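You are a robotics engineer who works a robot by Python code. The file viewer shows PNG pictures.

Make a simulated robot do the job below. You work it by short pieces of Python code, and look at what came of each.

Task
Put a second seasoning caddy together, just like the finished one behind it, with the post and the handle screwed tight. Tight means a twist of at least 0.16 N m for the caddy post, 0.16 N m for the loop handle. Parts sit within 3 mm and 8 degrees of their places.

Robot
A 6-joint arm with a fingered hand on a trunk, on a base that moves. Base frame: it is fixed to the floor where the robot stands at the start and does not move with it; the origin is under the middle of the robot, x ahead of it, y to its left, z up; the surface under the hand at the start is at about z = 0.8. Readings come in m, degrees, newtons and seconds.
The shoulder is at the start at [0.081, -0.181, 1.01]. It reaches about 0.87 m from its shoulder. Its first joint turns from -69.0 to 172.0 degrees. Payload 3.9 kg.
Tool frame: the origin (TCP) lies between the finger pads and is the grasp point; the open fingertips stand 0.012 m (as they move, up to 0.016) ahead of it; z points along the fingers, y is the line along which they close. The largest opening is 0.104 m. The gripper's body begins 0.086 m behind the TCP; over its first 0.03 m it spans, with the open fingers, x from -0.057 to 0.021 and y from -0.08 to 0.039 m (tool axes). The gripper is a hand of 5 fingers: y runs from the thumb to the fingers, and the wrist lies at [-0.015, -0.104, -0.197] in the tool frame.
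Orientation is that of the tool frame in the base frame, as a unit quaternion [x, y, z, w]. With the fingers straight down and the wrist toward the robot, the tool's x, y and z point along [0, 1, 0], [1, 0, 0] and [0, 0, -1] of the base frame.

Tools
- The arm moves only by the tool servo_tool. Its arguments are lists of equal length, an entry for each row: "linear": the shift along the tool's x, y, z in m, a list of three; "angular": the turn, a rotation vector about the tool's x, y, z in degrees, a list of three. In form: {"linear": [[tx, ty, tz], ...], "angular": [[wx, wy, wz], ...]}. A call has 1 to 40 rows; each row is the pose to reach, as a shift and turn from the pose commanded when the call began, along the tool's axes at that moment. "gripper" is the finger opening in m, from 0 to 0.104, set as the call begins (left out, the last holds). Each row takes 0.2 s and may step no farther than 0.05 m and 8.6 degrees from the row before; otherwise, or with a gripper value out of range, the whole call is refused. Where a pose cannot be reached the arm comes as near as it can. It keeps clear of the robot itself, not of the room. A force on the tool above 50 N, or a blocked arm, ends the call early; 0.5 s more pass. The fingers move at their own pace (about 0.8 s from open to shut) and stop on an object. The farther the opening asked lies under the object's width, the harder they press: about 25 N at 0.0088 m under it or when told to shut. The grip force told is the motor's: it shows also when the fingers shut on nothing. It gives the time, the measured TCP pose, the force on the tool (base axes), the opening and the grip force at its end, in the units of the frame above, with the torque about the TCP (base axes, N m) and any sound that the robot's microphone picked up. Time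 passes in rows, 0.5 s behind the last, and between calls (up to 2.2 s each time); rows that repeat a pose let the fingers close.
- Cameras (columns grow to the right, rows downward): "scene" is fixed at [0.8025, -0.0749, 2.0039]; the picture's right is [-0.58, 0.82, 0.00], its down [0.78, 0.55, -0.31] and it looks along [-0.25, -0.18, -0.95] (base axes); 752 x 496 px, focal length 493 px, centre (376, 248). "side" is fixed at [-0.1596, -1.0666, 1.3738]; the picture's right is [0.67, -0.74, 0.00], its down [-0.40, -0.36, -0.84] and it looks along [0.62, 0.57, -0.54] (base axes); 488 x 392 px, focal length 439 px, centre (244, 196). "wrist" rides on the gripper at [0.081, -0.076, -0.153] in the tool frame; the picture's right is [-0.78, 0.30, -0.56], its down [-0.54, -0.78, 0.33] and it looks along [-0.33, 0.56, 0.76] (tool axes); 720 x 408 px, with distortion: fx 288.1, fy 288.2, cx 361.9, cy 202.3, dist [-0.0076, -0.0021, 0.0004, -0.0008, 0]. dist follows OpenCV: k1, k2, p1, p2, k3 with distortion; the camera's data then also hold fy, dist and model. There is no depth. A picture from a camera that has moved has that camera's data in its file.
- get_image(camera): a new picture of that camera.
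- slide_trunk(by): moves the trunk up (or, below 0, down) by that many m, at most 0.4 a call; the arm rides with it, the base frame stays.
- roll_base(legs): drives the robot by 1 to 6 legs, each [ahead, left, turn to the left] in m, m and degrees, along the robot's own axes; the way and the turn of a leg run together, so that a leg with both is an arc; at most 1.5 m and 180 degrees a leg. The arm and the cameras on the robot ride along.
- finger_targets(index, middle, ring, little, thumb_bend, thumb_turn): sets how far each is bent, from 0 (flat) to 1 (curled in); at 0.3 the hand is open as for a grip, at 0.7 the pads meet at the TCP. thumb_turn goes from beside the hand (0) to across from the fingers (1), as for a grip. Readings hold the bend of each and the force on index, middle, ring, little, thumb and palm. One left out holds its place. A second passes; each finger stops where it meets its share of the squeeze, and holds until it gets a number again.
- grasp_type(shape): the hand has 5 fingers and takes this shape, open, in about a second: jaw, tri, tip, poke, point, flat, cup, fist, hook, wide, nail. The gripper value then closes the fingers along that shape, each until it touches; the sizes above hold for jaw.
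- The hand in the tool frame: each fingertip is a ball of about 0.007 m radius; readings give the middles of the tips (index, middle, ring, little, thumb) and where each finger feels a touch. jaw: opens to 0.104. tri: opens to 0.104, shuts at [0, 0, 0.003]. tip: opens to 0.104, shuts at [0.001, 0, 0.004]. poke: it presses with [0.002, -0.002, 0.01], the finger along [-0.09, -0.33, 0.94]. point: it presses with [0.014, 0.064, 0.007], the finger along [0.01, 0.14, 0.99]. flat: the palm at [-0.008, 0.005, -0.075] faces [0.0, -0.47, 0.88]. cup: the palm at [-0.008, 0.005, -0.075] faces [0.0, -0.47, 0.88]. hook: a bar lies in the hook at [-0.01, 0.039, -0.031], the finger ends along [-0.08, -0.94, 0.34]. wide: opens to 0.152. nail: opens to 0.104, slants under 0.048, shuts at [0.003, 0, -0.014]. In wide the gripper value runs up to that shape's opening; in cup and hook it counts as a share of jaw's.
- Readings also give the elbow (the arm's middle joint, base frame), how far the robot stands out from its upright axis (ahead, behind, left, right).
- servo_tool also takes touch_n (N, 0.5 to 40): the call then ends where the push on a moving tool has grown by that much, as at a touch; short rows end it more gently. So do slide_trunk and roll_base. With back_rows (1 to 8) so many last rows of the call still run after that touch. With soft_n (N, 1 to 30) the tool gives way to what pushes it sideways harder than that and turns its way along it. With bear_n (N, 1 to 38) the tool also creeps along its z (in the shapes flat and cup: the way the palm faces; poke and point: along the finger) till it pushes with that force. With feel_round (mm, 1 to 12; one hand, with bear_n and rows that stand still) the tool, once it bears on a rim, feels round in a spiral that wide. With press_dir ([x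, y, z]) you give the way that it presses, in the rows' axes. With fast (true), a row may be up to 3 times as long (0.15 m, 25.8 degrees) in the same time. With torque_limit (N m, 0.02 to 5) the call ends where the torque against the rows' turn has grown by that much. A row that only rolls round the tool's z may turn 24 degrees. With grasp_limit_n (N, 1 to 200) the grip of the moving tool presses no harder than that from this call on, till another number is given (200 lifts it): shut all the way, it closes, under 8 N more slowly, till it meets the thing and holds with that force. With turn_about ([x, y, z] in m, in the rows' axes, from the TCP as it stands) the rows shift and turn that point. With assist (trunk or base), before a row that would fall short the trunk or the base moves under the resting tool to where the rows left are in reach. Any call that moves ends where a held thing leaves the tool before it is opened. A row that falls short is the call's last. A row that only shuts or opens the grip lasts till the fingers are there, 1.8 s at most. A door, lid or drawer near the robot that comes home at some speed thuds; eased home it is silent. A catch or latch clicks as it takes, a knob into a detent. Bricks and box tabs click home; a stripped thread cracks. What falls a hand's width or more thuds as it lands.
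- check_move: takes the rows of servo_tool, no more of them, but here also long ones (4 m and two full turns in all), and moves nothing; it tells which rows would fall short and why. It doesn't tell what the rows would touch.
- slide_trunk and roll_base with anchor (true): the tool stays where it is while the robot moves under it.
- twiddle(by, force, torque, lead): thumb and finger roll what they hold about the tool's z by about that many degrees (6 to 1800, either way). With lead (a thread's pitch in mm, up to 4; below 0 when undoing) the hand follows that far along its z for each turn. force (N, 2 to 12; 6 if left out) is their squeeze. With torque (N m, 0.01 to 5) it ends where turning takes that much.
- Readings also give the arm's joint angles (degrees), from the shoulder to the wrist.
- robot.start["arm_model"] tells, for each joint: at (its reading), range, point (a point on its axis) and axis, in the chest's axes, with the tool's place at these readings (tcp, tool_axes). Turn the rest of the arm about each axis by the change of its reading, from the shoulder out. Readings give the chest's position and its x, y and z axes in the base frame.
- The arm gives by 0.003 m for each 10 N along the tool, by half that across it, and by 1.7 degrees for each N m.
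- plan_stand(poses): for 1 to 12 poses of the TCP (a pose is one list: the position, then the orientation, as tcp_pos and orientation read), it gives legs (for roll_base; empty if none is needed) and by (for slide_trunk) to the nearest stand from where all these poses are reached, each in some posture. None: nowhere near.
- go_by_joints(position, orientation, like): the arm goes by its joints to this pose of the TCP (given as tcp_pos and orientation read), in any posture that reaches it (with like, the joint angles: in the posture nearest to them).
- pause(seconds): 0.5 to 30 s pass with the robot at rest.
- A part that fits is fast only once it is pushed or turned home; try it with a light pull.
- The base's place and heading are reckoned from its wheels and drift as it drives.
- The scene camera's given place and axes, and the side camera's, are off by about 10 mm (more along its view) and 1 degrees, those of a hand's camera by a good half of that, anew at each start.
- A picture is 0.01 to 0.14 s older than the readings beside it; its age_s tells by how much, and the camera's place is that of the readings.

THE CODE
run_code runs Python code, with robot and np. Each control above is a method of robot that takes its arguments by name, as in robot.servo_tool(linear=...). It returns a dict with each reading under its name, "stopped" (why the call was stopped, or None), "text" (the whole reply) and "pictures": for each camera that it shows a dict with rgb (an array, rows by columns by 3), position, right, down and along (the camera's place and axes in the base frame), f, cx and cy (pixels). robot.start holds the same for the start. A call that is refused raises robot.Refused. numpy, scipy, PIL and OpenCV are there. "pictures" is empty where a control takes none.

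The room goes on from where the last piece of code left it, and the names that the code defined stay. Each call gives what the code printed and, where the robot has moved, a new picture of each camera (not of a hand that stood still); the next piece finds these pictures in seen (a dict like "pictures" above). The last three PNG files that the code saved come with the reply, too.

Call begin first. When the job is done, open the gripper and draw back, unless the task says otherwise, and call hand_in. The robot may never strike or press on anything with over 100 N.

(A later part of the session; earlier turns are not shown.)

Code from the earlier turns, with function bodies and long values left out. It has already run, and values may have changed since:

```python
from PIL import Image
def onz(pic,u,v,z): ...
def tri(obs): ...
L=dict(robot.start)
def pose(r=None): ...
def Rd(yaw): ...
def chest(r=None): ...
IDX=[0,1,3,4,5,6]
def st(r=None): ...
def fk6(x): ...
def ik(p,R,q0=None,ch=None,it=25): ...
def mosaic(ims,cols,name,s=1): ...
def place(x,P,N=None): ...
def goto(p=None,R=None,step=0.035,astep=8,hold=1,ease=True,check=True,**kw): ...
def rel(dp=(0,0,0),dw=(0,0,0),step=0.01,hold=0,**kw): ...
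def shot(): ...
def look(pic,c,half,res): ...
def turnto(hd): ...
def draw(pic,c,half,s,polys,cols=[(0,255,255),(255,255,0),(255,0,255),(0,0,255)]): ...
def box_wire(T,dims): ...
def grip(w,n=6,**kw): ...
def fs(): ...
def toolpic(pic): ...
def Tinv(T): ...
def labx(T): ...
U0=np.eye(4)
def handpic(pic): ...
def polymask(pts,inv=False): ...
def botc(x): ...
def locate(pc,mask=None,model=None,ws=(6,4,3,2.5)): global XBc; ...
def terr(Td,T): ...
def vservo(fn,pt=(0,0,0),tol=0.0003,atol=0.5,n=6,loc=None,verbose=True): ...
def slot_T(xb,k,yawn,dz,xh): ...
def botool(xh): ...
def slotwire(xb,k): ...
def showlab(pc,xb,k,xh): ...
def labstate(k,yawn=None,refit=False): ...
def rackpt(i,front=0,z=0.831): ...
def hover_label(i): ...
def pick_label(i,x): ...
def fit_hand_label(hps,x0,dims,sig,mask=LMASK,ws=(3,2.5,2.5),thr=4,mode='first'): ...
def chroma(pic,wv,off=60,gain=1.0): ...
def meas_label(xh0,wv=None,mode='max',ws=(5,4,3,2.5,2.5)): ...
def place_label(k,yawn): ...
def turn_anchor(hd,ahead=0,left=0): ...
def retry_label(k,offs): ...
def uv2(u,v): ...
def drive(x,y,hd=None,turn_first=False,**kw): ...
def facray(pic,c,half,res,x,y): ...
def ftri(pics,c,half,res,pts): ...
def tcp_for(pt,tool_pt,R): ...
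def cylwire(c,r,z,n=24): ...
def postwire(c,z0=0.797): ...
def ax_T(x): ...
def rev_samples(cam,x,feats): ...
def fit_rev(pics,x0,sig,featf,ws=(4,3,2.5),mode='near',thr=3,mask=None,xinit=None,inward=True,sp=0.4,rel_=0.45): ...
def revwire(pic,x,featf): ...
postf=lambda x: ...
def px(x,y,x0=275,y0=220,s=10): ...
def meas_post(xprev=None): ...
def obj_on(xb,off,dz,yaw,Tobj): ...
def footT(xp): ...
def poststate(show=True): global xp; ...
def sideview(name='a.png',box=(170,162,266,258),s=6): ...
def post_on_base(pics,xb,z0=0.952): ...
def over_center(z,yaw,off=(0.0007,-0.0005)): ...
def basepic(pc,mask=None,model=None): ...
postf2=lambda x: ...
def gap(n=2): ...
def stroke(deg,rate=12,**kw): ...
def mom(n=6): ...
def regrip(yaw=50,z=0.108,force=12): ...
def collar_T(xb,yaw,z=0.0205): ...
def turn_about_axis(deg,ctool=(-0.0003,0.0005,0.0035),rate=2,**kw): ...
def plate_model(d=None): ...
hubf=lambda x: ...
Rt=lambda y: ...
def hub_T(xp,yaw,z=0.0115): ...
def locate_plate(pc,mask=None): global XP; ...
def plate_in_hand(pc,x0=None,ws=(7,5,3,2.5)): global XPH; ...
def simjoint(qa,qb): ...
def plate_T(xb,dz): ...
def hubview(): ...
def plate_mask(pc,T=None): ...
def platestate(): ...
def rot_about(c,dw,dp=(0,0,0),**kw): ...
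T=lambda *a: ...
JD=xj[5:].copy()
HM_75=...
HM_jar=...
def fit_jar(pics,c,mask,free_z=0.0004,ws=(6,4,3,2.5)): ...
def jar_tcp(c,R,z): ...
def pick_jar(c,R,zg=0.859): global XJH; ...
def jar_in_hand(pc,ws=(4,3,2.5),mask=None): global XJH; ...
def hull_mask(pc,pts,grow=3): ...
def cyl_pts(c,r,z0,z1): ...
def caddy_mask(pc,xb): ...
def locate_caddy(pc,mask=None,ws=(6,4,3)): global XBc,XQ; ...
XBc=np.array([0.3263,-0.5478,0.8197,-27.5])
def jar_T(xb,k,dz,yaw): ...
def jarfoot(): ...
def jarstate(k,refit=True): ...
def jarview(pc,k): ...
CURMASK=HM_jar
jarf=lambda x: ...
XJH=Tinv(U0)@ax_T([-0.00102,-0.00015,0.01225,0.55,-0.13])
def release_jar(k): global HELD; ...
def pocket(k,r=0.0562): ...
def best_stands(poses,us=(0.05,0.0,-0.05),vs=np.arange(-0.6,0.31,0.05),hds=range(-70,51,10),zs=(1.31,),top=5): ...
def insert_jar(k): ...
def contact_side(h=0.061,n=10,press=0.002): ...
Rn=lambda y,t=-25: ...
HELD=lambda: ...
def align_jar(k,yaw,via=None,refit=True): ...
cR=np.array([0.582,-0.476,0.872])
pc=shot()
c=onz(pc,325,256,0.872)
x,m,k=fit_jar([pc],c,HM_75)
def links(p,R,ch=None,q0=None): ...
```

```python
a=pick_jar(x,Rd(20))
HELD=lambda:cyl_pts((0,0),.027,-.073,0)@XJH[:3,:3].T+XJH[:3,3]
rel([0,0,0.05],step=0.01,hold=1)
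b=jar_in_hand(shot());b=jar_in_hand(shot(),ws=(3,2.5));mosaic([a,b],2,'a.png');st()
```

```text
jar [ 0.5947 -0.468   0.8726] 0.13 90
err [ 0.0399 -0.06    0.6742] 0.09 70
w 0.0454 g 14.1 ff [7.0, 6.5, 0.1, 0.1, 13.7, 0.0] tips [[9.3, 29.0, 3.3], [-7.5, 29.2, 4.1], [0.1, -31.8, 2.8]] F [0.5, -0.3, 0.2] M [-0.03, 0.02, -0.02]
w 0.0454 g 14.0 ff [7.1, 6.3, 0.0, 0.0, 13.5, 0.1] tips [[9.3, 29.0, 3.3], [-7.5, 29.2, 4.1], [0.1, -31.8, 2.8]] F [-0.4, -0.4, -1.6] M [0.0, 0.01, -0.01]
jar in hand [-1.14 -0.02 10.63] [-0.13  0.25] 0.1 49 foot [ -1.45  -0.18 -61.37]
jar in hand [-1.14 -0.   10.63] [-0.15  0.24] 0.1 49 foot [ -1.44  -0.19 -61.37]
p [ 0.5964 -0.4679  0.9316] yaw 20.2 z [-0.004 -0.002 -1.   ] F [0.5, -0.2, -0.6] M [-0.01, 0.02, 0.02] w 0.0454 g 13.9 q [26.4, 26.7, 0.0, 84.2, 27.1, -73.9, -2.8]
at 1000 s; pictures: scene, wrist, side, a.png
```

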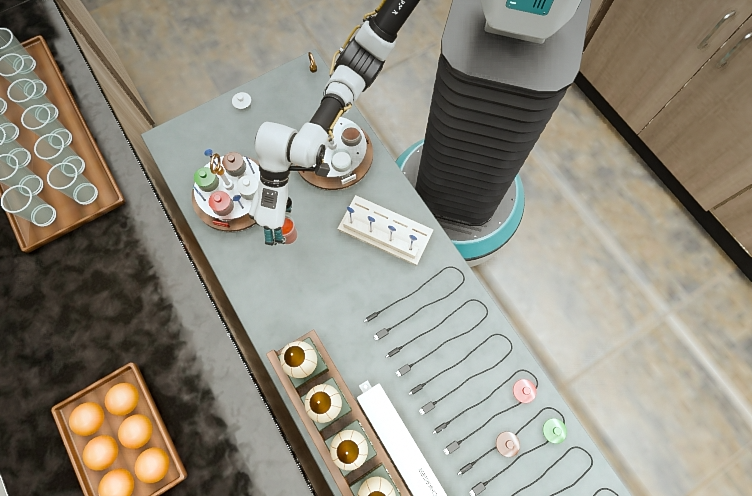

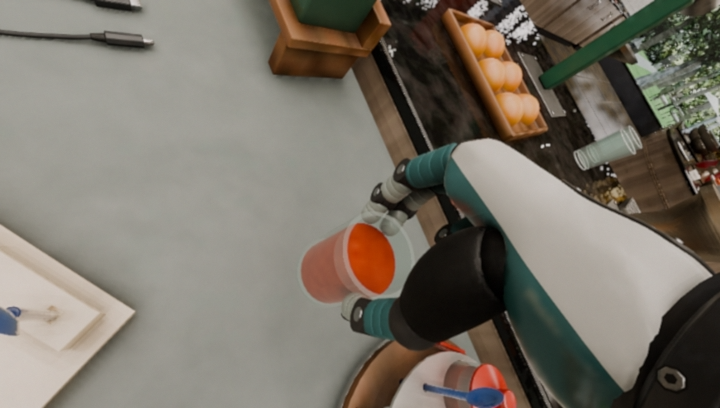

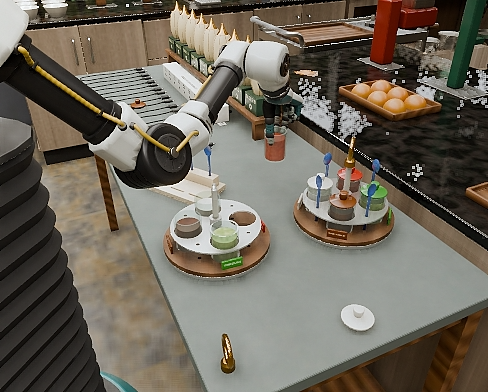

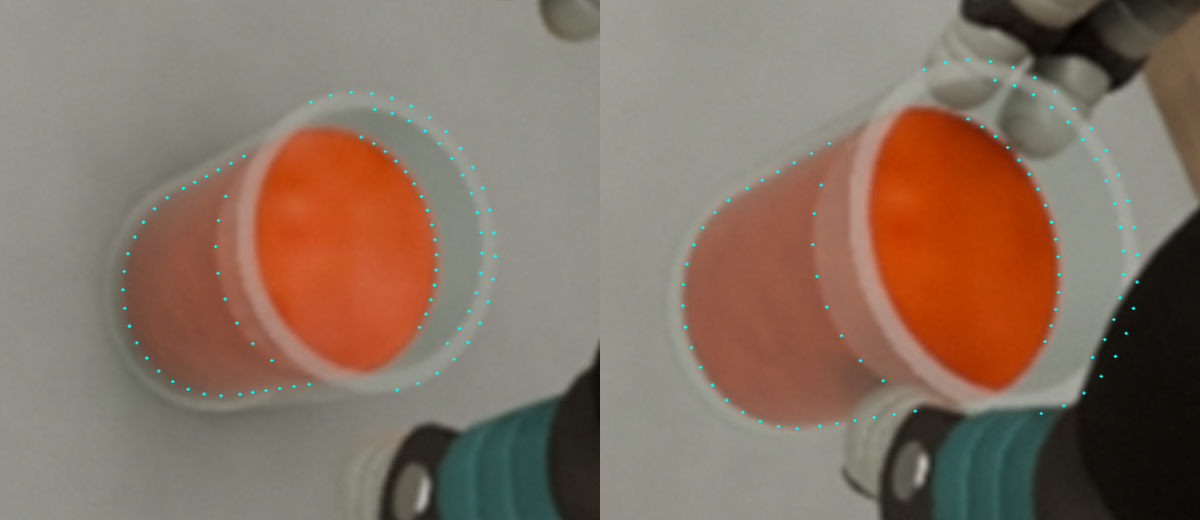

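```python
goto([0.55,-0.45,1.09],Rd(25),step=0.02);st()
drive(*uv2(0.0,-0.55),25);st()
Td=jar_T(XBc,0,0.115,55);print(links(Td[:3,3],Td[:3,:3]));Td2=jar_T(XBc,0,-0.043,55);print(links(Td2[:3,3],Td2[:3,:3]))
goto(Td[:3,3]+[0,0,0.02],Td[:3,:3],step=0.02,astep=6);st();fs()
pc=shot();Image.fromarray(draw(pc,XBc[:3]+[0,0,.03],(120,100),4,[place(np.r_[XBc[:2],XBc[2]+.0338,XBc[3]],plate_model()[0])])).save('a.png')
```

```text
p [ 0.5478 -0.4493  1.0901] yaw 24.7 z [ 0.002 -0.001 -1.   ] F [0.0, -0.1, -1.2] M [0.01, 0.04, 0.01] w 0.0452 g 13.9 q [32.4, 33.7, 0.0, 106.8, 36.5, -98.4, 5.9]
odo [-0.2047, -0.5082, 24.9] uv [ 0.0063 -0.5478]
p [ 0.431  -0.6248  1.0901] yaw 29.7 z [ 0.002 -0.001 -1.   ] F [0.8, 0.1, -2.5] M [0.04, -0.05, -0.01] w 0.0451 g 13.7 q [32.2, 33.9, 0.0, 106.9, 36.7, -98.4, 6.0]
(array([ 21.,  34.,   0., 113.,  51., -93., -10.]), array([[-0.144, -0.604,  1.304],
       [-0.115, -0.667,  1.304],
       [ 0.078, -0.783,  1.059],
       [ 0.158, -0.738,  1.103],
       [ 0.321, -0.674,  1.228],
       [ 0.34 , -0.647,  1.184]]))
(array([ 11.,  25.,   0.,  98.,  42., -75., -26.]), array([[-0.144, -0.604,  1.304],
       [-0.115, -0.667,  1.304],
       [ 0.022, -0.756,  1.014],
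       [ 0.117, -0.719,  1.02 ],
       [ 0.321, -0.674,  1.069],
       [ 0.34 , -0.647,  1.026]]))
p [ 0.3691 -0.5785  1.052 ] yaw 55.1 z [ 0.001  0.002 -1.   ] F [0.1, -0.4, -2.5] M [0.01, -0.04, -0.01] w 0.0451 g 14.2 q [23.8, 34.5, 0.0, 114.9, 51.5, -96.1, -8.1]
w 0.0451 g 14.2 ff [7.2, 6.6, 0.0, 0.1, 13.5, 0.0] tips [[9.3, 29.0, 3.3], [-7.5, 29.2, 4.1], [0.1, -31.8, 2.8]] F [0.1, -0.4, -2.5] M [0.01, -0.04, -0.01]
at 1007 s; pictures: scene, wrist, side, a.png
```

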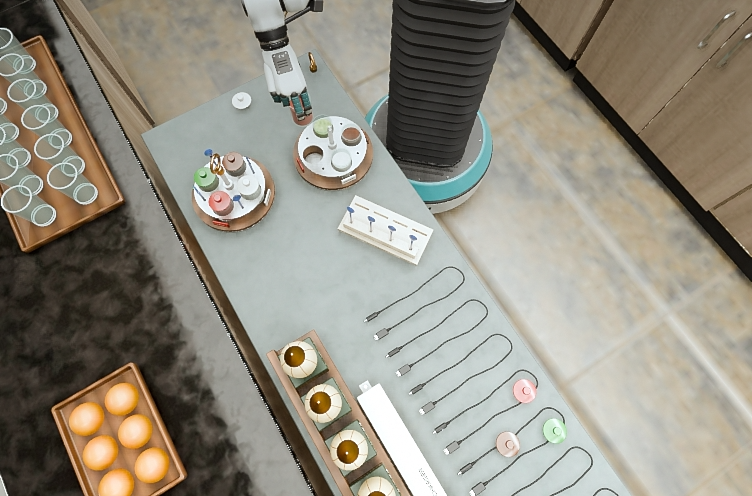

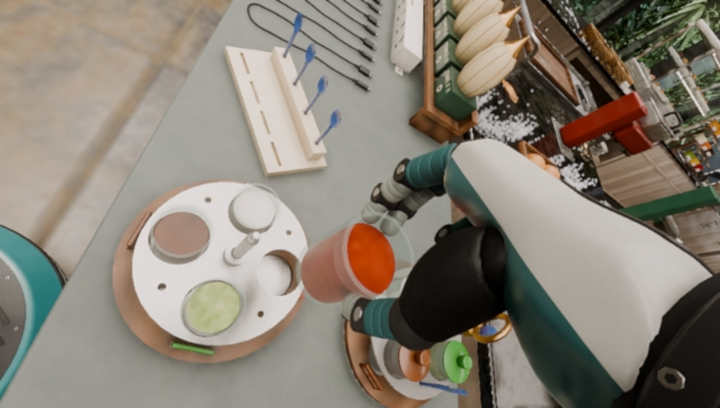

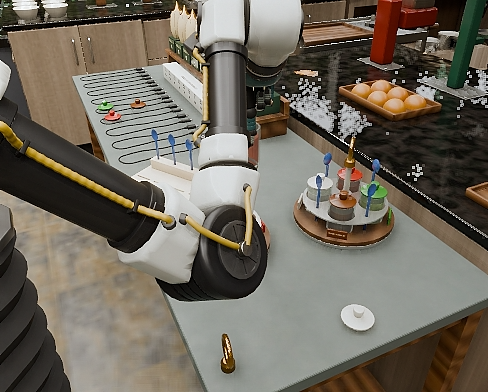

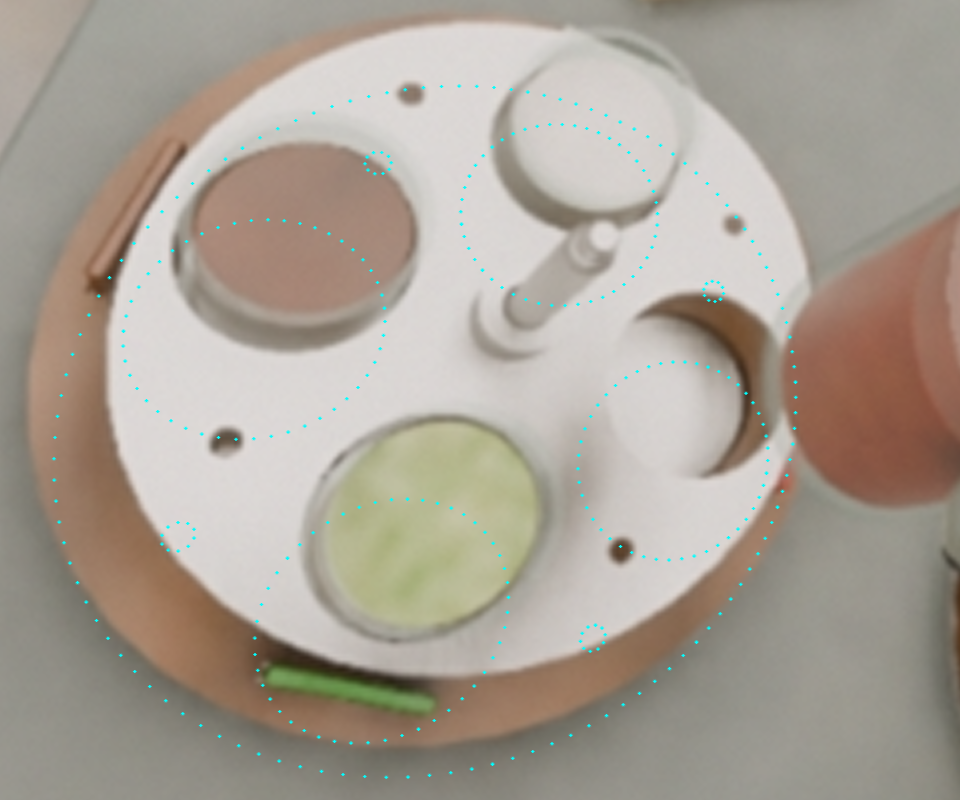

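```python
def reloc(pc,pts,z=0.8535):
    global XBc
    P_=np.array([onz(pc,u,v,z) for u,v in pts]);c=P_.mean(0);d=P_-c
    a=np.degrees(np.arctan2(d[:,1],d[:,0]))-45-XBc[3];da=np.mean((a+45)%90-45)
    print('radii',np.linalg.norm(d,axis=1),'shift',c[:2]-XBc[:2],da);XBc=np.r_[c[:2],0.8197,XBc[3]+da]
reloc(pc,[(207,199),(288,232),(260,314),(161,286)])
print(locate_caddy(pc,CURMASK))
align_jar(0,55,refit=False)
```

```text
radii [0.0714 0.071  0.0716 0.0707] shift [0.0094 0.0203] 0.18882795118923568
(array([  0.3293,  -0.534 ,   0.8206, -27.6678]), np.float64(0.10316724216688926), 154)
caddy [  0.3299  -0.5347   0.8197 -27.6437] 0.10686158238028284 154
foot-hole mm [ 0.22 -0.12 30.31] tilt [ 0.1  -0.18] F [-0.1, -0.3, -1.4] plate [  0.329   -0.5335   0.8536 -27.8092] 0.14 139
 err mm [  0.08   0.08 -26.31] deg [-0.18 -0.1   0.14] fit 0.14 139
 err mm [-0.75  0.22 -0.38] deg [-0.22 -0.08  0.1 ] fit 0.13 124
 err mm [ 0.22 -0.21 -0.27] deg [-0.2  -0.06  0.11] fit 0.14 114
foot-hole mm [0.06 0.16 4.28] tilt [ 0.06 -0.2 ] F [-0.1, -0.2, -1.7] plate [  0.3288  -0.533    0.8537 -27.7552] 0.14 115
p [ 0.3801 -0.5587  0.9206] yaw 54.8 z [-0.001  0.009 -1.   ] F [-0.1, -0.2, -1.7] M [0.03, 0.0, -0.03] w 0.0436 g 14.1 q [16.7, 23.1, 0.0, 101.6, 39.9, -82.4, -22.1]
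at 1014 s; pictures: scene, wrist, side, a.png
```

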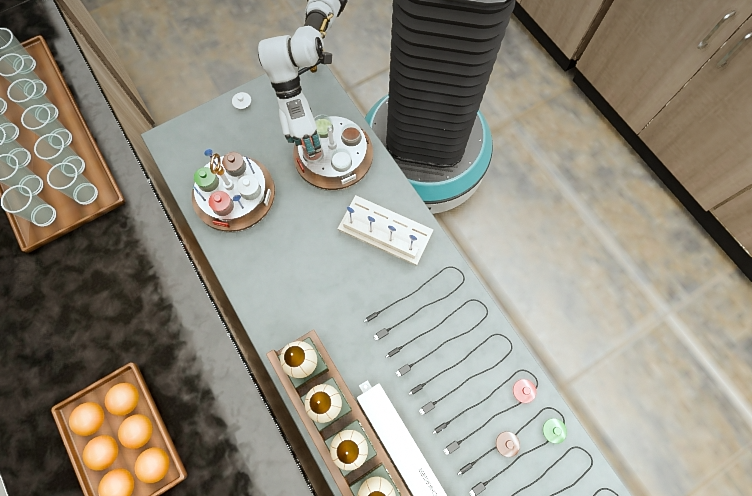

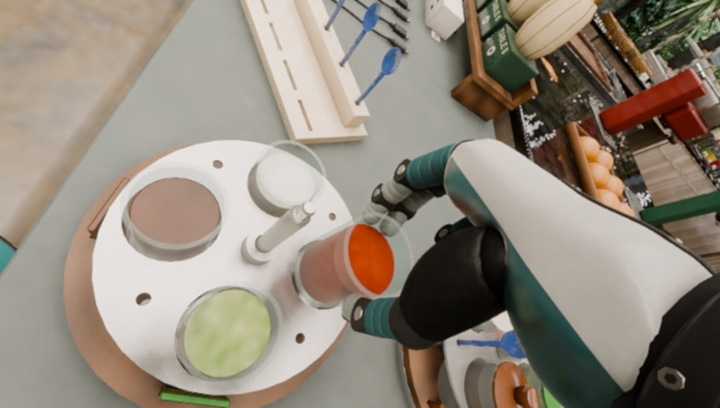

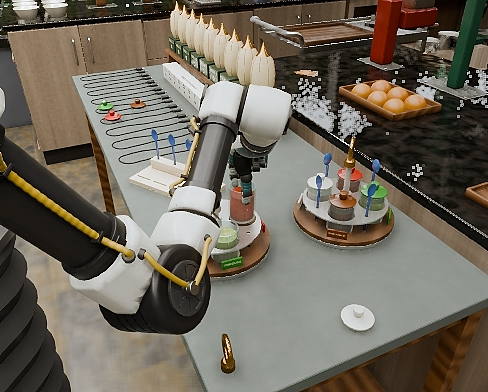

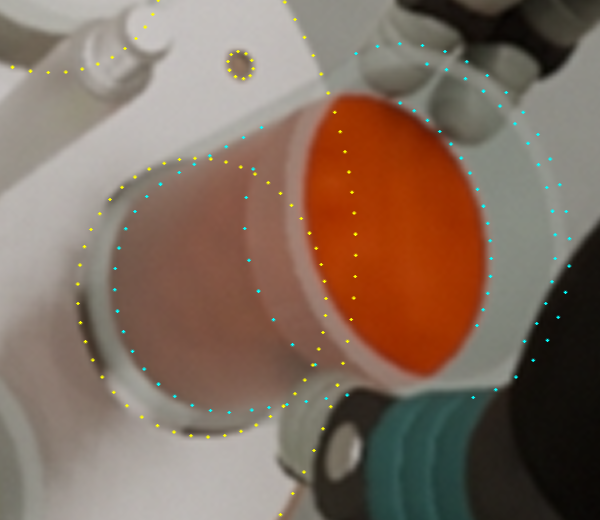

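```python
pc=shot();hp=handpic(pc);T=U0@XJH;n=T[:3,2];x0=[*T[:3,3],-np.degrees(n[1]),np.degrees(n[0]),*JD]
x,m,k=fit_rev([hp],x0,[.002,.002,.002,2,2]+[1e-5]*6,jarf,ws=(4,3,2.5),thr=2,mask=HM_jar,rel_=0.3)
print(np.round(np.array(x0[:3])*1000,2),np.round(x0[3:5],2),(x[:3]*1000).round(2),x[3:5],m,k,'foot',((ax_T(x)@[0,0,-0.072,1])[:3]*1000).round(2))
Image.fromarray(draw(hp,[0,0,-0.02],(75,65),6,[revwire(hp,x,jarf)])).save('a.png');fs()
```

```text
[-1.14 -0.   10.63] [-0.15  0.24] [-1.25 -0.77  9.86] [1.4996 0.3966] 0.09 49 foot [ -1.75   1.12 -62.11]
w 0.0436 g 14.1 ff [7.2, 7.5, 0.0, 0.0, 13.9, 0.1] tips [[8.9, 29.0, 4.1], [-8.0, 28.5, 3.6], [0.0, -32.2, 3.5]] F [-0.1, -0.2, -1.7] M [0.03, 0.0, -0.03]
at 1014 s; pictures: a.png
```

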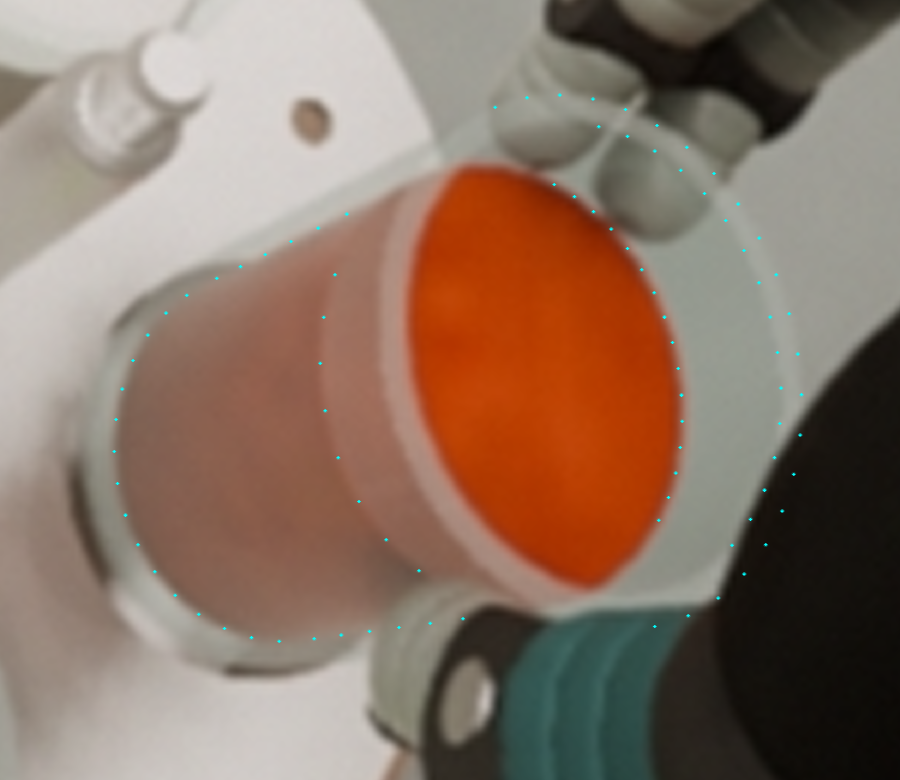

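```python
XJH=Tinv(U0)@ax_T(x)
pc,xb,e=vservo(lambda xb:jar_T(xb,0,0.004,55),jarfoot(),tol=0.0004,n=6,loc=locate_caddy)
pc,xb,e=jarstate(0,False);a=jarview(pc,0)
if np.linalg.norm(e[:2])<0.0007:
    e=insert_jar(0)
st()
```

```text
err mm [ 1.49 -0.72  0.45] deg [-1.02 -1.5   0.1 ] fit 0.14 116
 err mm [ 0.76 -0.18 -0.2 ] deg [-0.11 -0.3   0.16] fit 0.13 115
 err mm [-0.37 -0.24  0.24] deg [-0.18 -0.28 -0.  ] fit 0.15 119
 err mm [-0.37 -0.04  0.25] deg [-0.18 -0.27  0.01] fit 0.14 120
foot-hole mm [ 0.66 -0.01  3.74] tilt [ 0.27 -0.18] F [-0.7, 0.4, -1.3] plate [  0.3293  -0.5338   0.8536 -27.7491] 0.14 120
foot-hole mm [ 0.23  0.36 -8.34] tilt [ 0.29 -0.1 ] F [0.8, -0.5, -1.7] plate [  0.3285  -0.5333   0.8539 -27.7123] 0.13 116
foot-hole mm [  0.29   0.05 -28.79] tilt [ 0.22 -0.19] F [-0.3, 0.2, -1.0] plate [  0.3294  -0.5327   0.8544 -27.7796] 0.16 95
foot-hole mm [  0.74  -0.28 -44.32] tilt [ 0.2  -0.25] F [0.9, 0.1, 0.2] plate [  0.3292  -0.5337   0.8543 -27.8514] 0.16 89
w 0.0437 g 14.0 ff [7.5, 7.8, 0.1, 0.0, 14.0, 0.0] tips [[7.9, 27.4, 3.8], [-8.2, 28.5, 3.9], [-1.0, -31.7, 2.6]] F [0.9, 0.1, 0.2] M [0.02, -0.01, 0.01]
p [ 0.3814 -0.5596  0.8725] yaw 54.9 z [ 0.022 -0.005 -1.   ] F [0.9, 0.1, 0.2] M [0.02, -0.01, 0.01] w 0.0437 g 14.0 q [14.4, 20.2, 0.0, 96.3, 36.7, -75.8, -27.2]
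at 1023 s; pictures: scene, wrist, side, a.png
```

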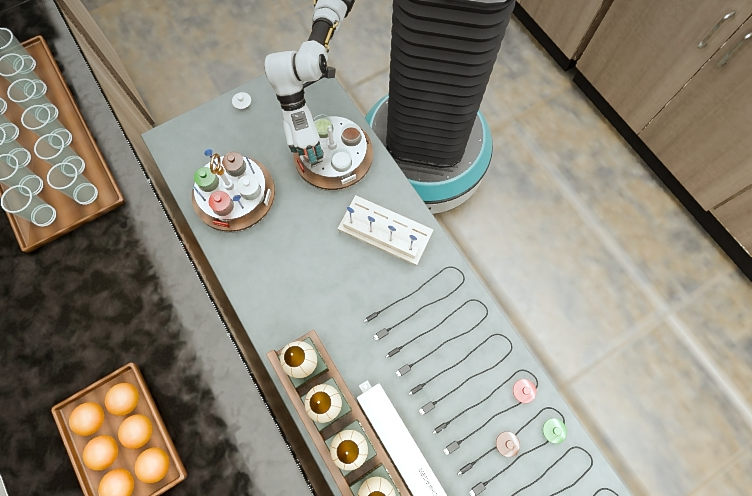

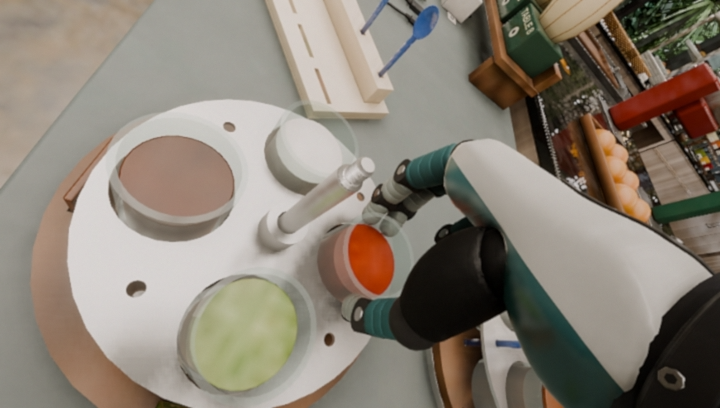

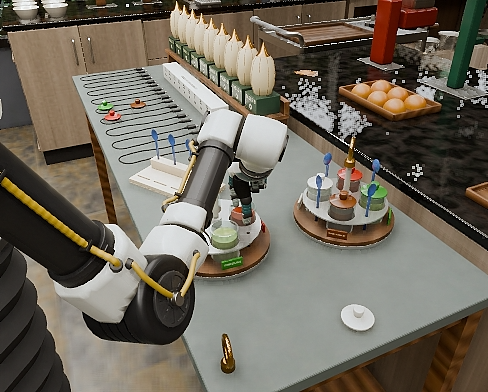

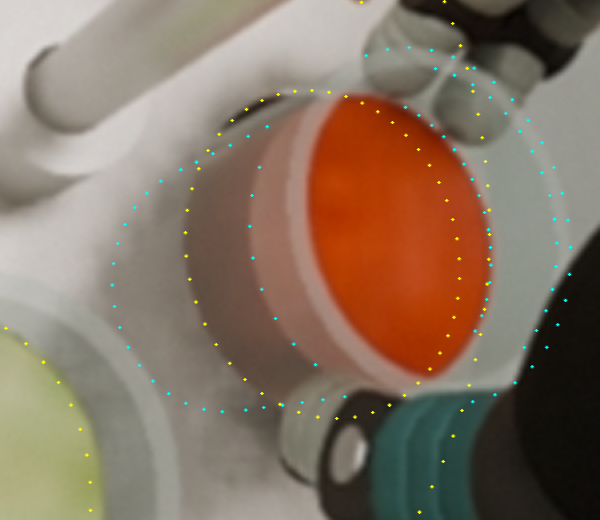

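```python
release_jar(0);st()
CURMASK=HM_75
pc=shot();print(locate_caddy(pc,HM_75))
ims=[]
rimf=lambda x:[('arc',x[5],0,0,345,24),('arc',x[6],0,0,345,24),('arc',x[7],-x[8],125,235,16)]
for k in range(4):
    p=pocket(k);x,m,n=fit_rev([pc],[p[0],p[1],0.884,0,0,*JD],[.0006,.0006,.004,.01,.01]+[1e-5]*6,rimf,ws=(3,2.5),thr=2,mask=HM_75,rel_=0.3)
    print(k,(x[:3]-p)*1000,x[2],m,n);ims.append(draw(pc,x[:3],(50,50),5,[revwire(pc,x,rimf)]))
mosaic(ims,2,'a.png')
```

```text
w 0.0647 g 0.0 ff [0.0, 0.0, 0.0, 0.0, 0.1, 0.0] tips [[8.6, 38.9, 4.1], [-7.8, 39.8, 4.3], [0.2, -40.6, 2.5]] F [0.3, 0.4, 0.0] M [-0.02, 0.03, -0.01]
p [ 0.3777 -0.5598  0.9909] yaw 55.0 z [ 0.023 -0.007 -1.   ] F [0.7, -0.1, 0.3] M [-0.01, -0.01, 0.03] w 0.0647 g 0.0 q [21.0, 25.7, 0.0, 108.9, 41.4, -91.3, -16.4]
(array([  0.3288,  -0.5337,   0.8204, -27.6492]), np.float64(0.09944398830017798), 134)
0 [-0.1016 -0.3566 62.8408] 0.8825408131971332 0.12 64
1 [-0.9624  0.6559 62.2726] 0.8819726364844356 0.21 63
2 [ 0.1482  0.6595 63.3536] 0.8830536103654562 0.16 63
3 [-0.1705  0.1794 61.5757] 0.881275656762145 0.36 64
at 1029 s; pictures: scene, wrist, side, a.png
```

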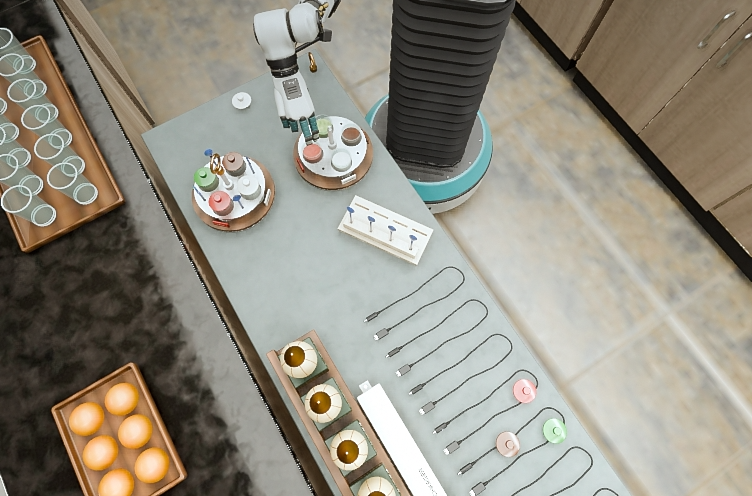

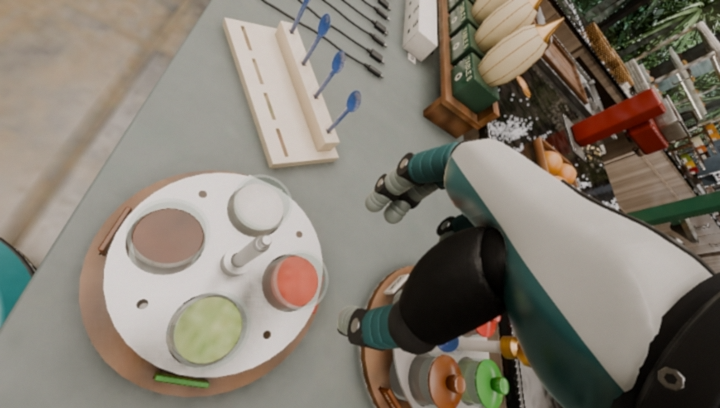

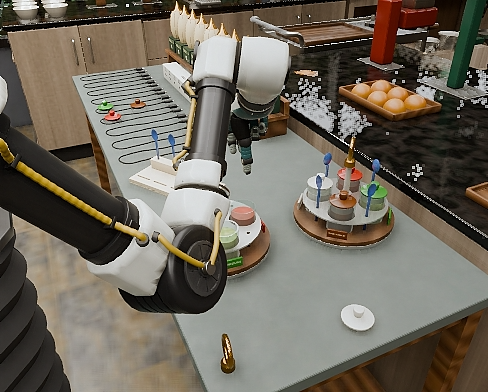

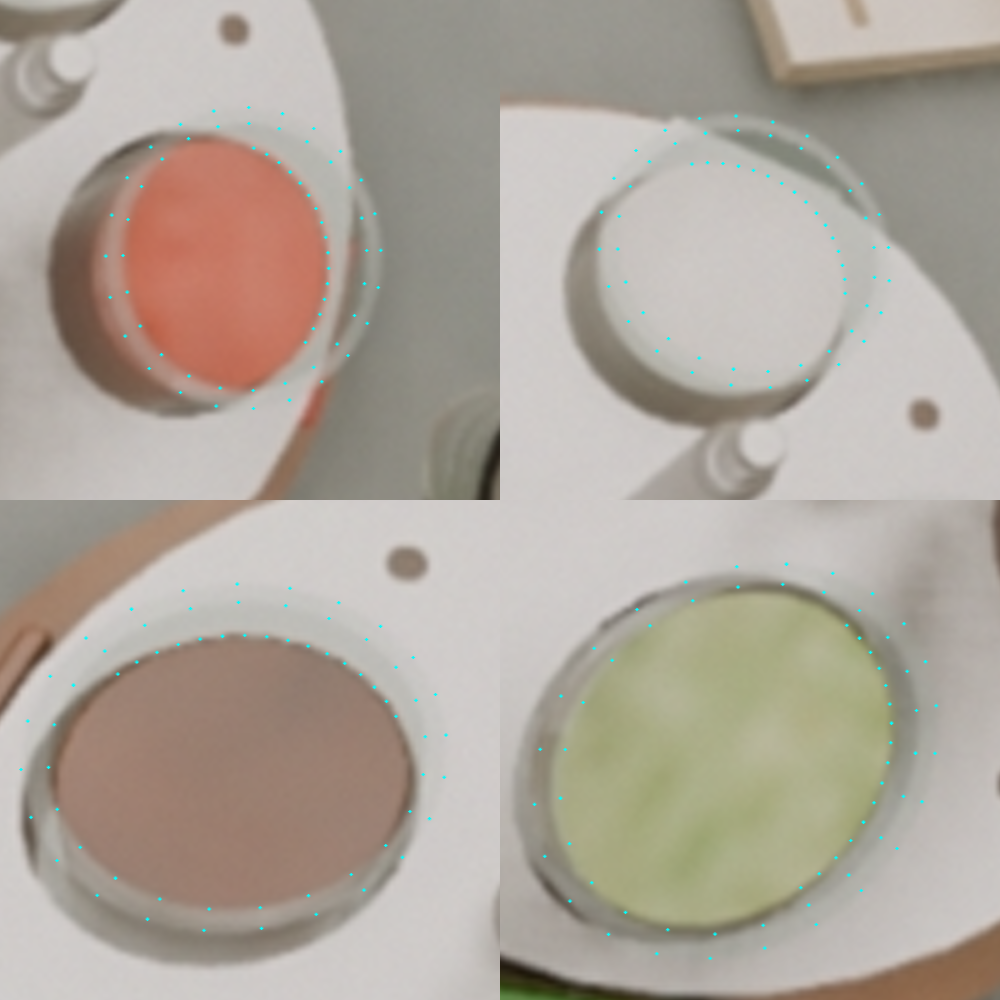

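```python
cW=np.array([0.353,-0.845,0.81])
for yw in (-60,-40,-20,0,20):
    print(yw,links(np.r_[cW[:2],0.82],Rd(yw),q0=[0,30,0,90,20,-70,0])[0],links(np.r_[cW[:2],0.95],Rd(yw),q0=[0,30,0,90,20,-70,0])[0],best_stands([(np.r_[cW[:2],0.82],Rd(yw)),(np.r_[cW[:2],1.0],Rd(yw))],top=2))
```

```text
-60 [ -1.  33.   0.  86.  -4. -82.  87.] [  -3.   50.    0.  107.   13. -101.   92.] [(np.float64(21.6), 0.05, np.float64(-0.3), -10, 1.31, [26.0, 27.0, 0.0, 92.0, -0.0, -91.0, 44.0]), (np.float64(21.1), 0.0, np.float64(-0.35), 0, 1.31, [24.0, 34.0, 0.0, 89.0, 3.0, -92.0, 53.0])]
-40 [ -9.  39.   0.  92.   3. -69.  75.] [-26.  75.   0. 113.  28. -75. 100.] [(np.float64(23.9), -0.05, np.float64(-0.5), 10, 1.31, [26.0, 31.0, 0.0, 88.0, 4.0, -88.0, 44.0]), (np.float64(22.5), 0.0, np.float64(-0.4), 0, 1.31, [22.0, 33.0, 0.0, 95.0, 10.0, -87.0, 38.0])]
-20 [-16.  46.   0.  94.  12. -54.  62.] [-25.  71.   0. 116.  35. -65.  76.] [(np.float64(23.5), 0.0, np.float64(-0.45), 0, 1.31, [23.0, 31.0, 0.0, 97.0, 18.0, -84.0, 21.0]), (np.float64(23.1), -0.05, np.float64(-0.55), 10, 1.31, [27.0, 29.0, 0.0, 90.0, 12.0, -84.0, 27.0])]
0 [-21.  53.   0.  93.  26. -40.  43.] [ -9.  61.   0. 120.  60. -66.  28.] [(np.float64(23.4), 0.05, np.float64(-0.4), -10, 1.31, [25.0, 30.0, 0.0, 99.0, 36.0, -85.0, -4.0]), (np.float64(22.6), 0.05, np.float64(-0.5), 0, 1.31, [17.0, 31.0, 0.0, 109.0, 29.0, -86.0, 10.0])]
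20 [-22.  59.   0.  91.  52. -32.  11.] [-16.  71.   0. 114.  74. -46.   9.] [(np.float64(22.6), 0.0, np.float64(-0.5), 0, 1.31, [29.0, 32.0, 0.0, 91.0, 44.0, -84.0, -17.0]), (np.float64(22.4), -0.05, np.float64(-0.6), 10, 1.31, [33.0, 31.0, 0.0, 84.0, 38.0, -81.0, -12.0])]
at 1029 s; pictures: none, as the robot has not moved
```

```python
goto([0.39,-0.57,1.06],Rd(30),step=0.025)
turnto(0);st()
LV=[]
for yw,z in ((0,0.93),(-35,0.88),(25,0.88)):
    goto(np.r_[cW[:2],z],Rd(yw),step=0.025);LV.append(shot());print(L['elbow'],L['joint angles'])
mosaic([look(p,cW,0.06,0.0003) for p in LV],3,'a.png')
```

```text
odo [-0.2062, -0.506, -0.0]
p [ 0.3105 -0.8151  1.0593] yaw 5.3 z [ 0.004 -0.001 -1.   ] F [0.0, -0.5, -0.2] M [0.0, -0.04, -0.04] w 0.0647 g 0.0 q [27.8, 21.5, 0.0, 113.6, 24.7, -101.7, 5.1]
[-0.0405, -0.7885, 1.0265] [23.5, 17.9, 0.0, 92.5, 17.7, -78.5, 0.7]
[-0.0407, -0.7274, 1.0139] [22.6, 7.1, 0.0, 82.1, -13.7, -73.0, 34.7]
[-0.0353, -0.8111, 1.0371] [25.0, 22.0, 0.0, 81.3, 37.8, -73.4, -28.2]
at 1039 s; pictures: scene, wrist, side, a.png
```

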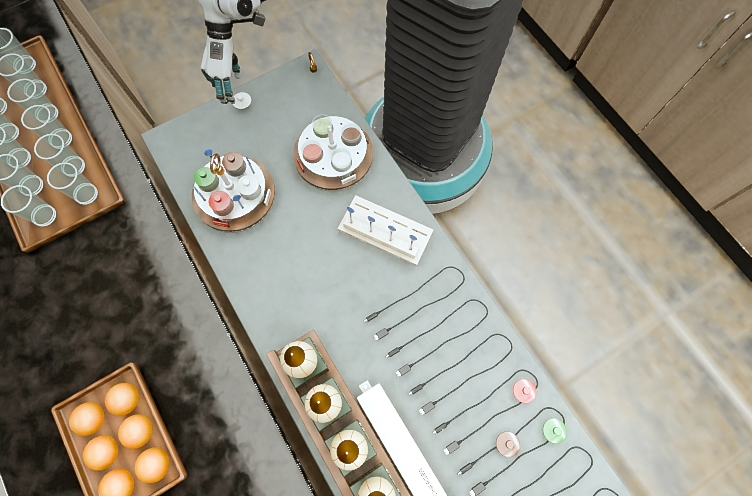

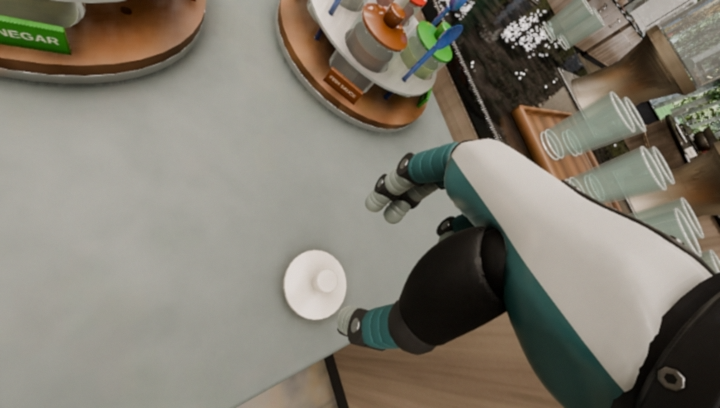

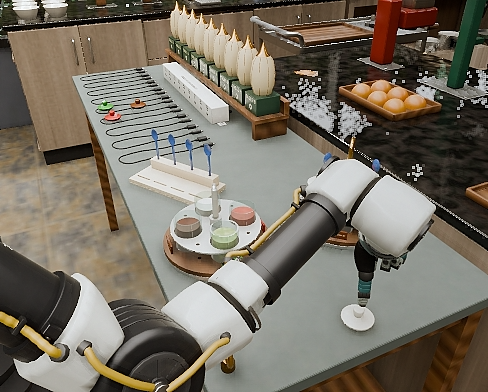

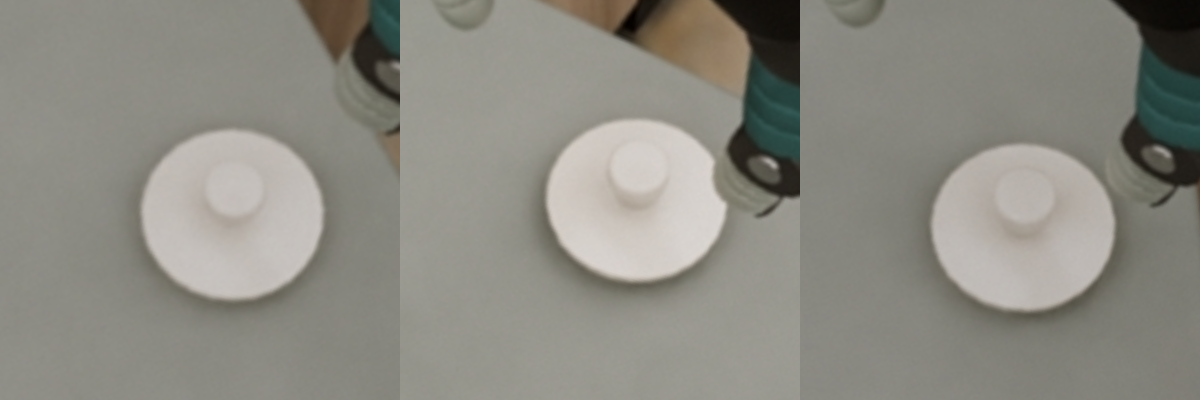

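```python
goto([0.32,-0.80,0.90],Rd(10),step=0.025)
print(links(np.array([0.32,-0.80,0.86]),Rn(10,-30)))
goto([0.32,-0.80,0.865],Rn(10,-30),step=0.02);pc=shot();LV.append(pc);st();print(pc['position'])
cb=onz(pc,320,250,0.81)
mosaic([look(pc,[0.355,-0.857,0.81],0.04,0.00015),look(LV[2],[0.53,-0.655,0.885],0.04,0.00015)],2,'a.png')
```

```text
(array([ 12.,  -2.,   0.,  90., -21., -59., -17.]), array([[-0.191, -0.617,  1.304],
       [-0.191, -0.687,  1.304],
       [-0.096, -0.677,  0.986],
       [ 0.005, -0.676,  0.976],
       [ 0.202, -0.734,  1.038],
       [ 0.239, -0.75 ,  1.   ]]))
p [ 0.3207 -0.8009  0.8647] yaw 9.7 z [ 0.084 -0.497 -0.864] F [0.4, -0.8, 0.3] M [0.01, 0.0, -0.02] w 0.0647 g 0.1 q [12.1, -2.4, 0.0, 91.1, -22.3, -60.5, -16.9]
[ 0.2213 -0.6685  0.9516]
at 1041 s; pictures: scene, wrist, side, a.png
```

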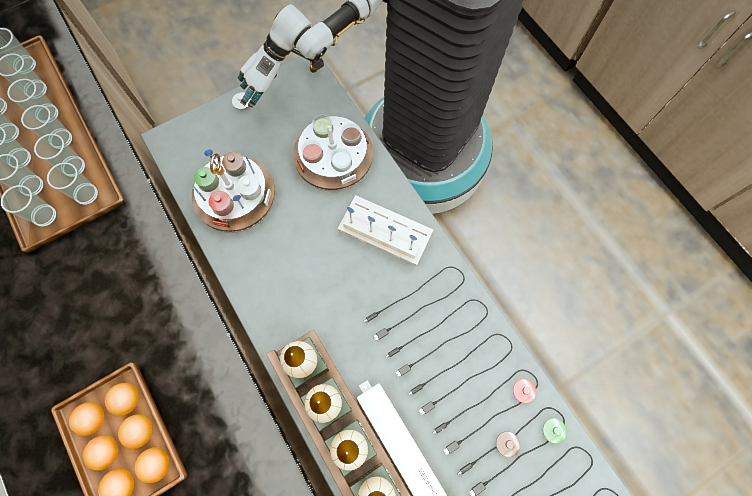

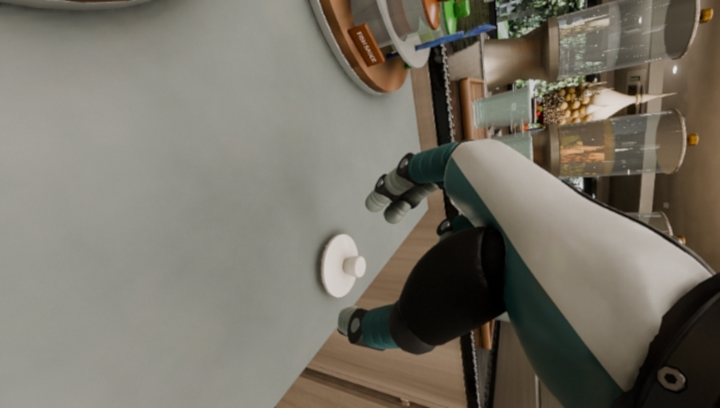

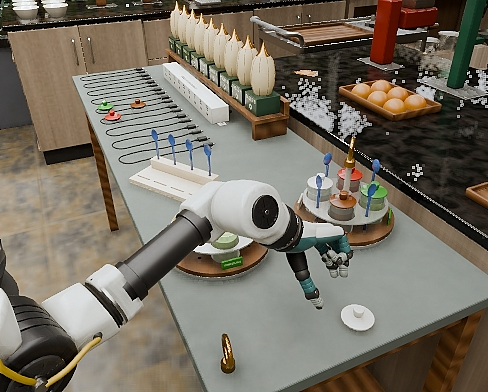

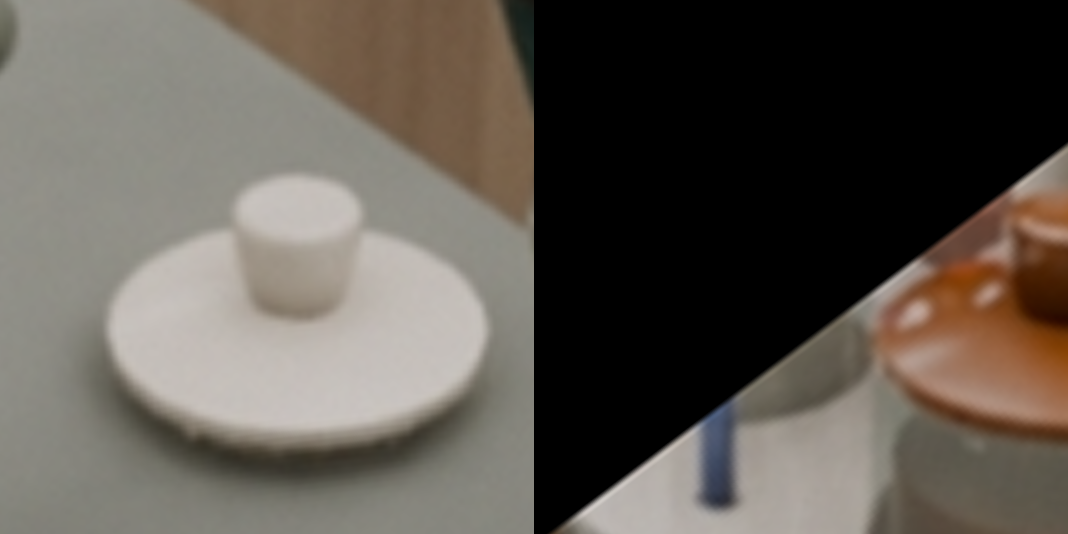

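```python
goto([0.35,-0.85,0.90],Rd(0),step=0.02)
c0,e=tri([(LV[2],314,285),(LV[3],340,265)]);print(c0,e)
k0,e=tri([(LV[2],326,281),(LV[3],359,267)]);print(k0,e)
# x: centre at disc's upper edge; x5 R, x6 knob r, x7 knob height over disc edge, x8 edge thickness
lidf=lambda x:[('arc',x[5],0,85,275,24),('arc',x[5],-x[8],-75,75,18),('arc',x[6],x[7],80,280,12),('arc',x[6],x[7],-50,50,6)]
x,m,k=fit_rev(LV,[*c0,0,0,0.028,0.0092,k0[2]-c0[2],0.002],[.003,.003,.003,.01,.01,.002,.002,.004,.002],lidf,ws=(3,2.5,2),thr=1.5,mask=HM_75)
print(x.round(5),m,k)
mosaic([draw(p,x[:3],(40,40),7,[revwire(p,x,lidf)]) for p in LV],2,'a.png')
```

```text
[ 0.3421 -0.848   0.808 ] [0.0006340265226371026, 0.0006340265226370936]
[ 0.3428 -0.8483  0.8272] [4.368868276274282e-05, 4.368868276271177e-05]
[ 0.3432 -0.8481  0.8101 -0.0001 -0.0001  0.0272  0.0083  0.0178  0.0085] 0.36 239
at 1043 s; pictures: scene, wrist, side, a.png
```

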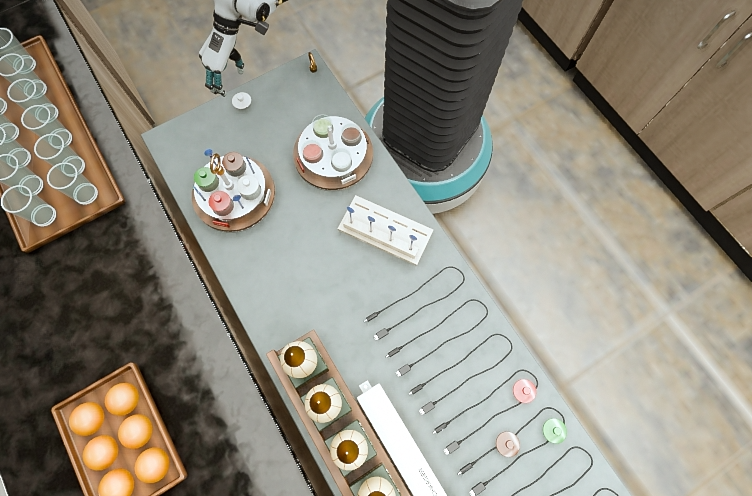

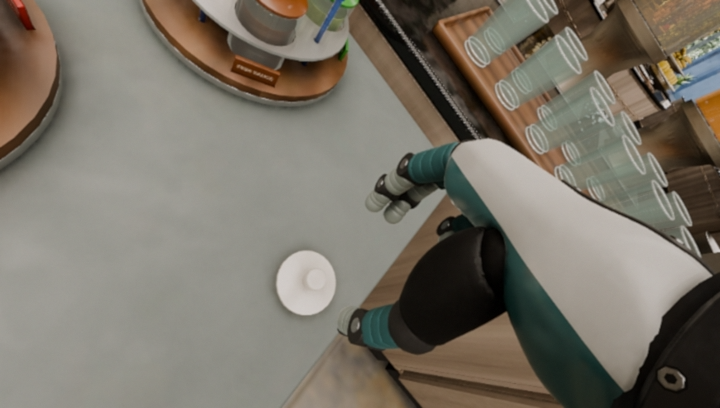

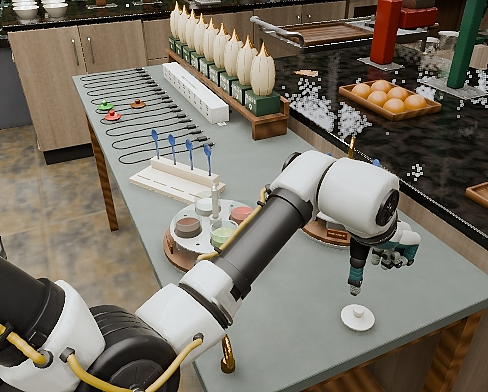

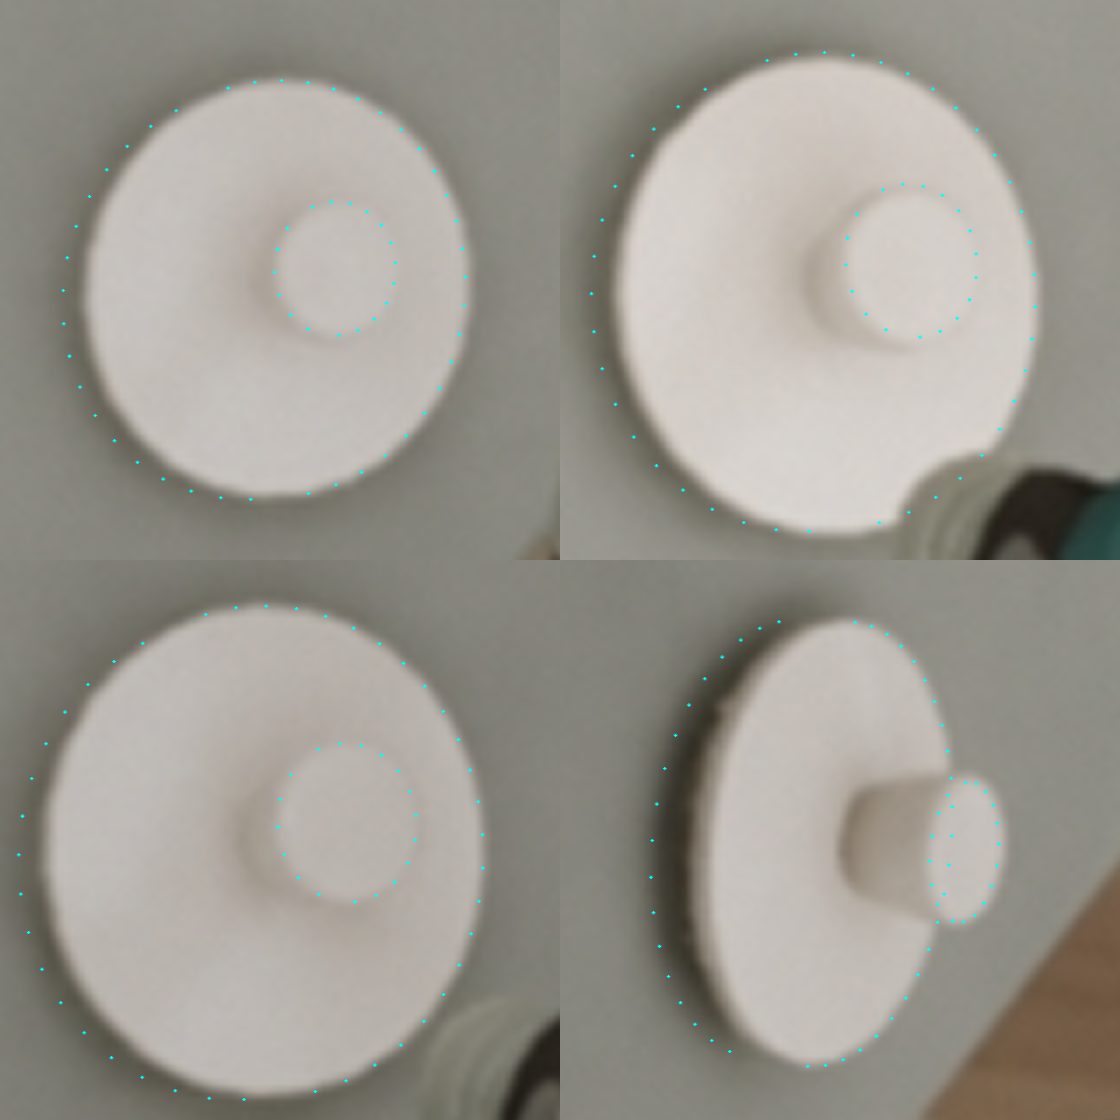

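```python
lidf=lambda x:[('arc',x[5],0,0,352,45),('arc',x[6],x[7],0,340,18)]
x,m,k=fit_rev(LV,[*c0,0,0,0.0275,0.009,0.0185],[.003,.003,.003,.01,.01,.002,.002,.004],lidf,ws=(3,2.5,2),thr=1.5,mask=HM_75,mode='max')
print(x.round(5),m,k)
mosaic([draw(p,x[:3],(40,40),7,[revwire(p,x,lidf)]) for p in LV],2,'a.png');xW=x.copy()
```

```text
[ 0.3433 -0.8482  0.8099 -0.0008 -0.0008  0.0272  0.0083  0.0177] 0.31 251
at 1043 s; pictures: a.png
```

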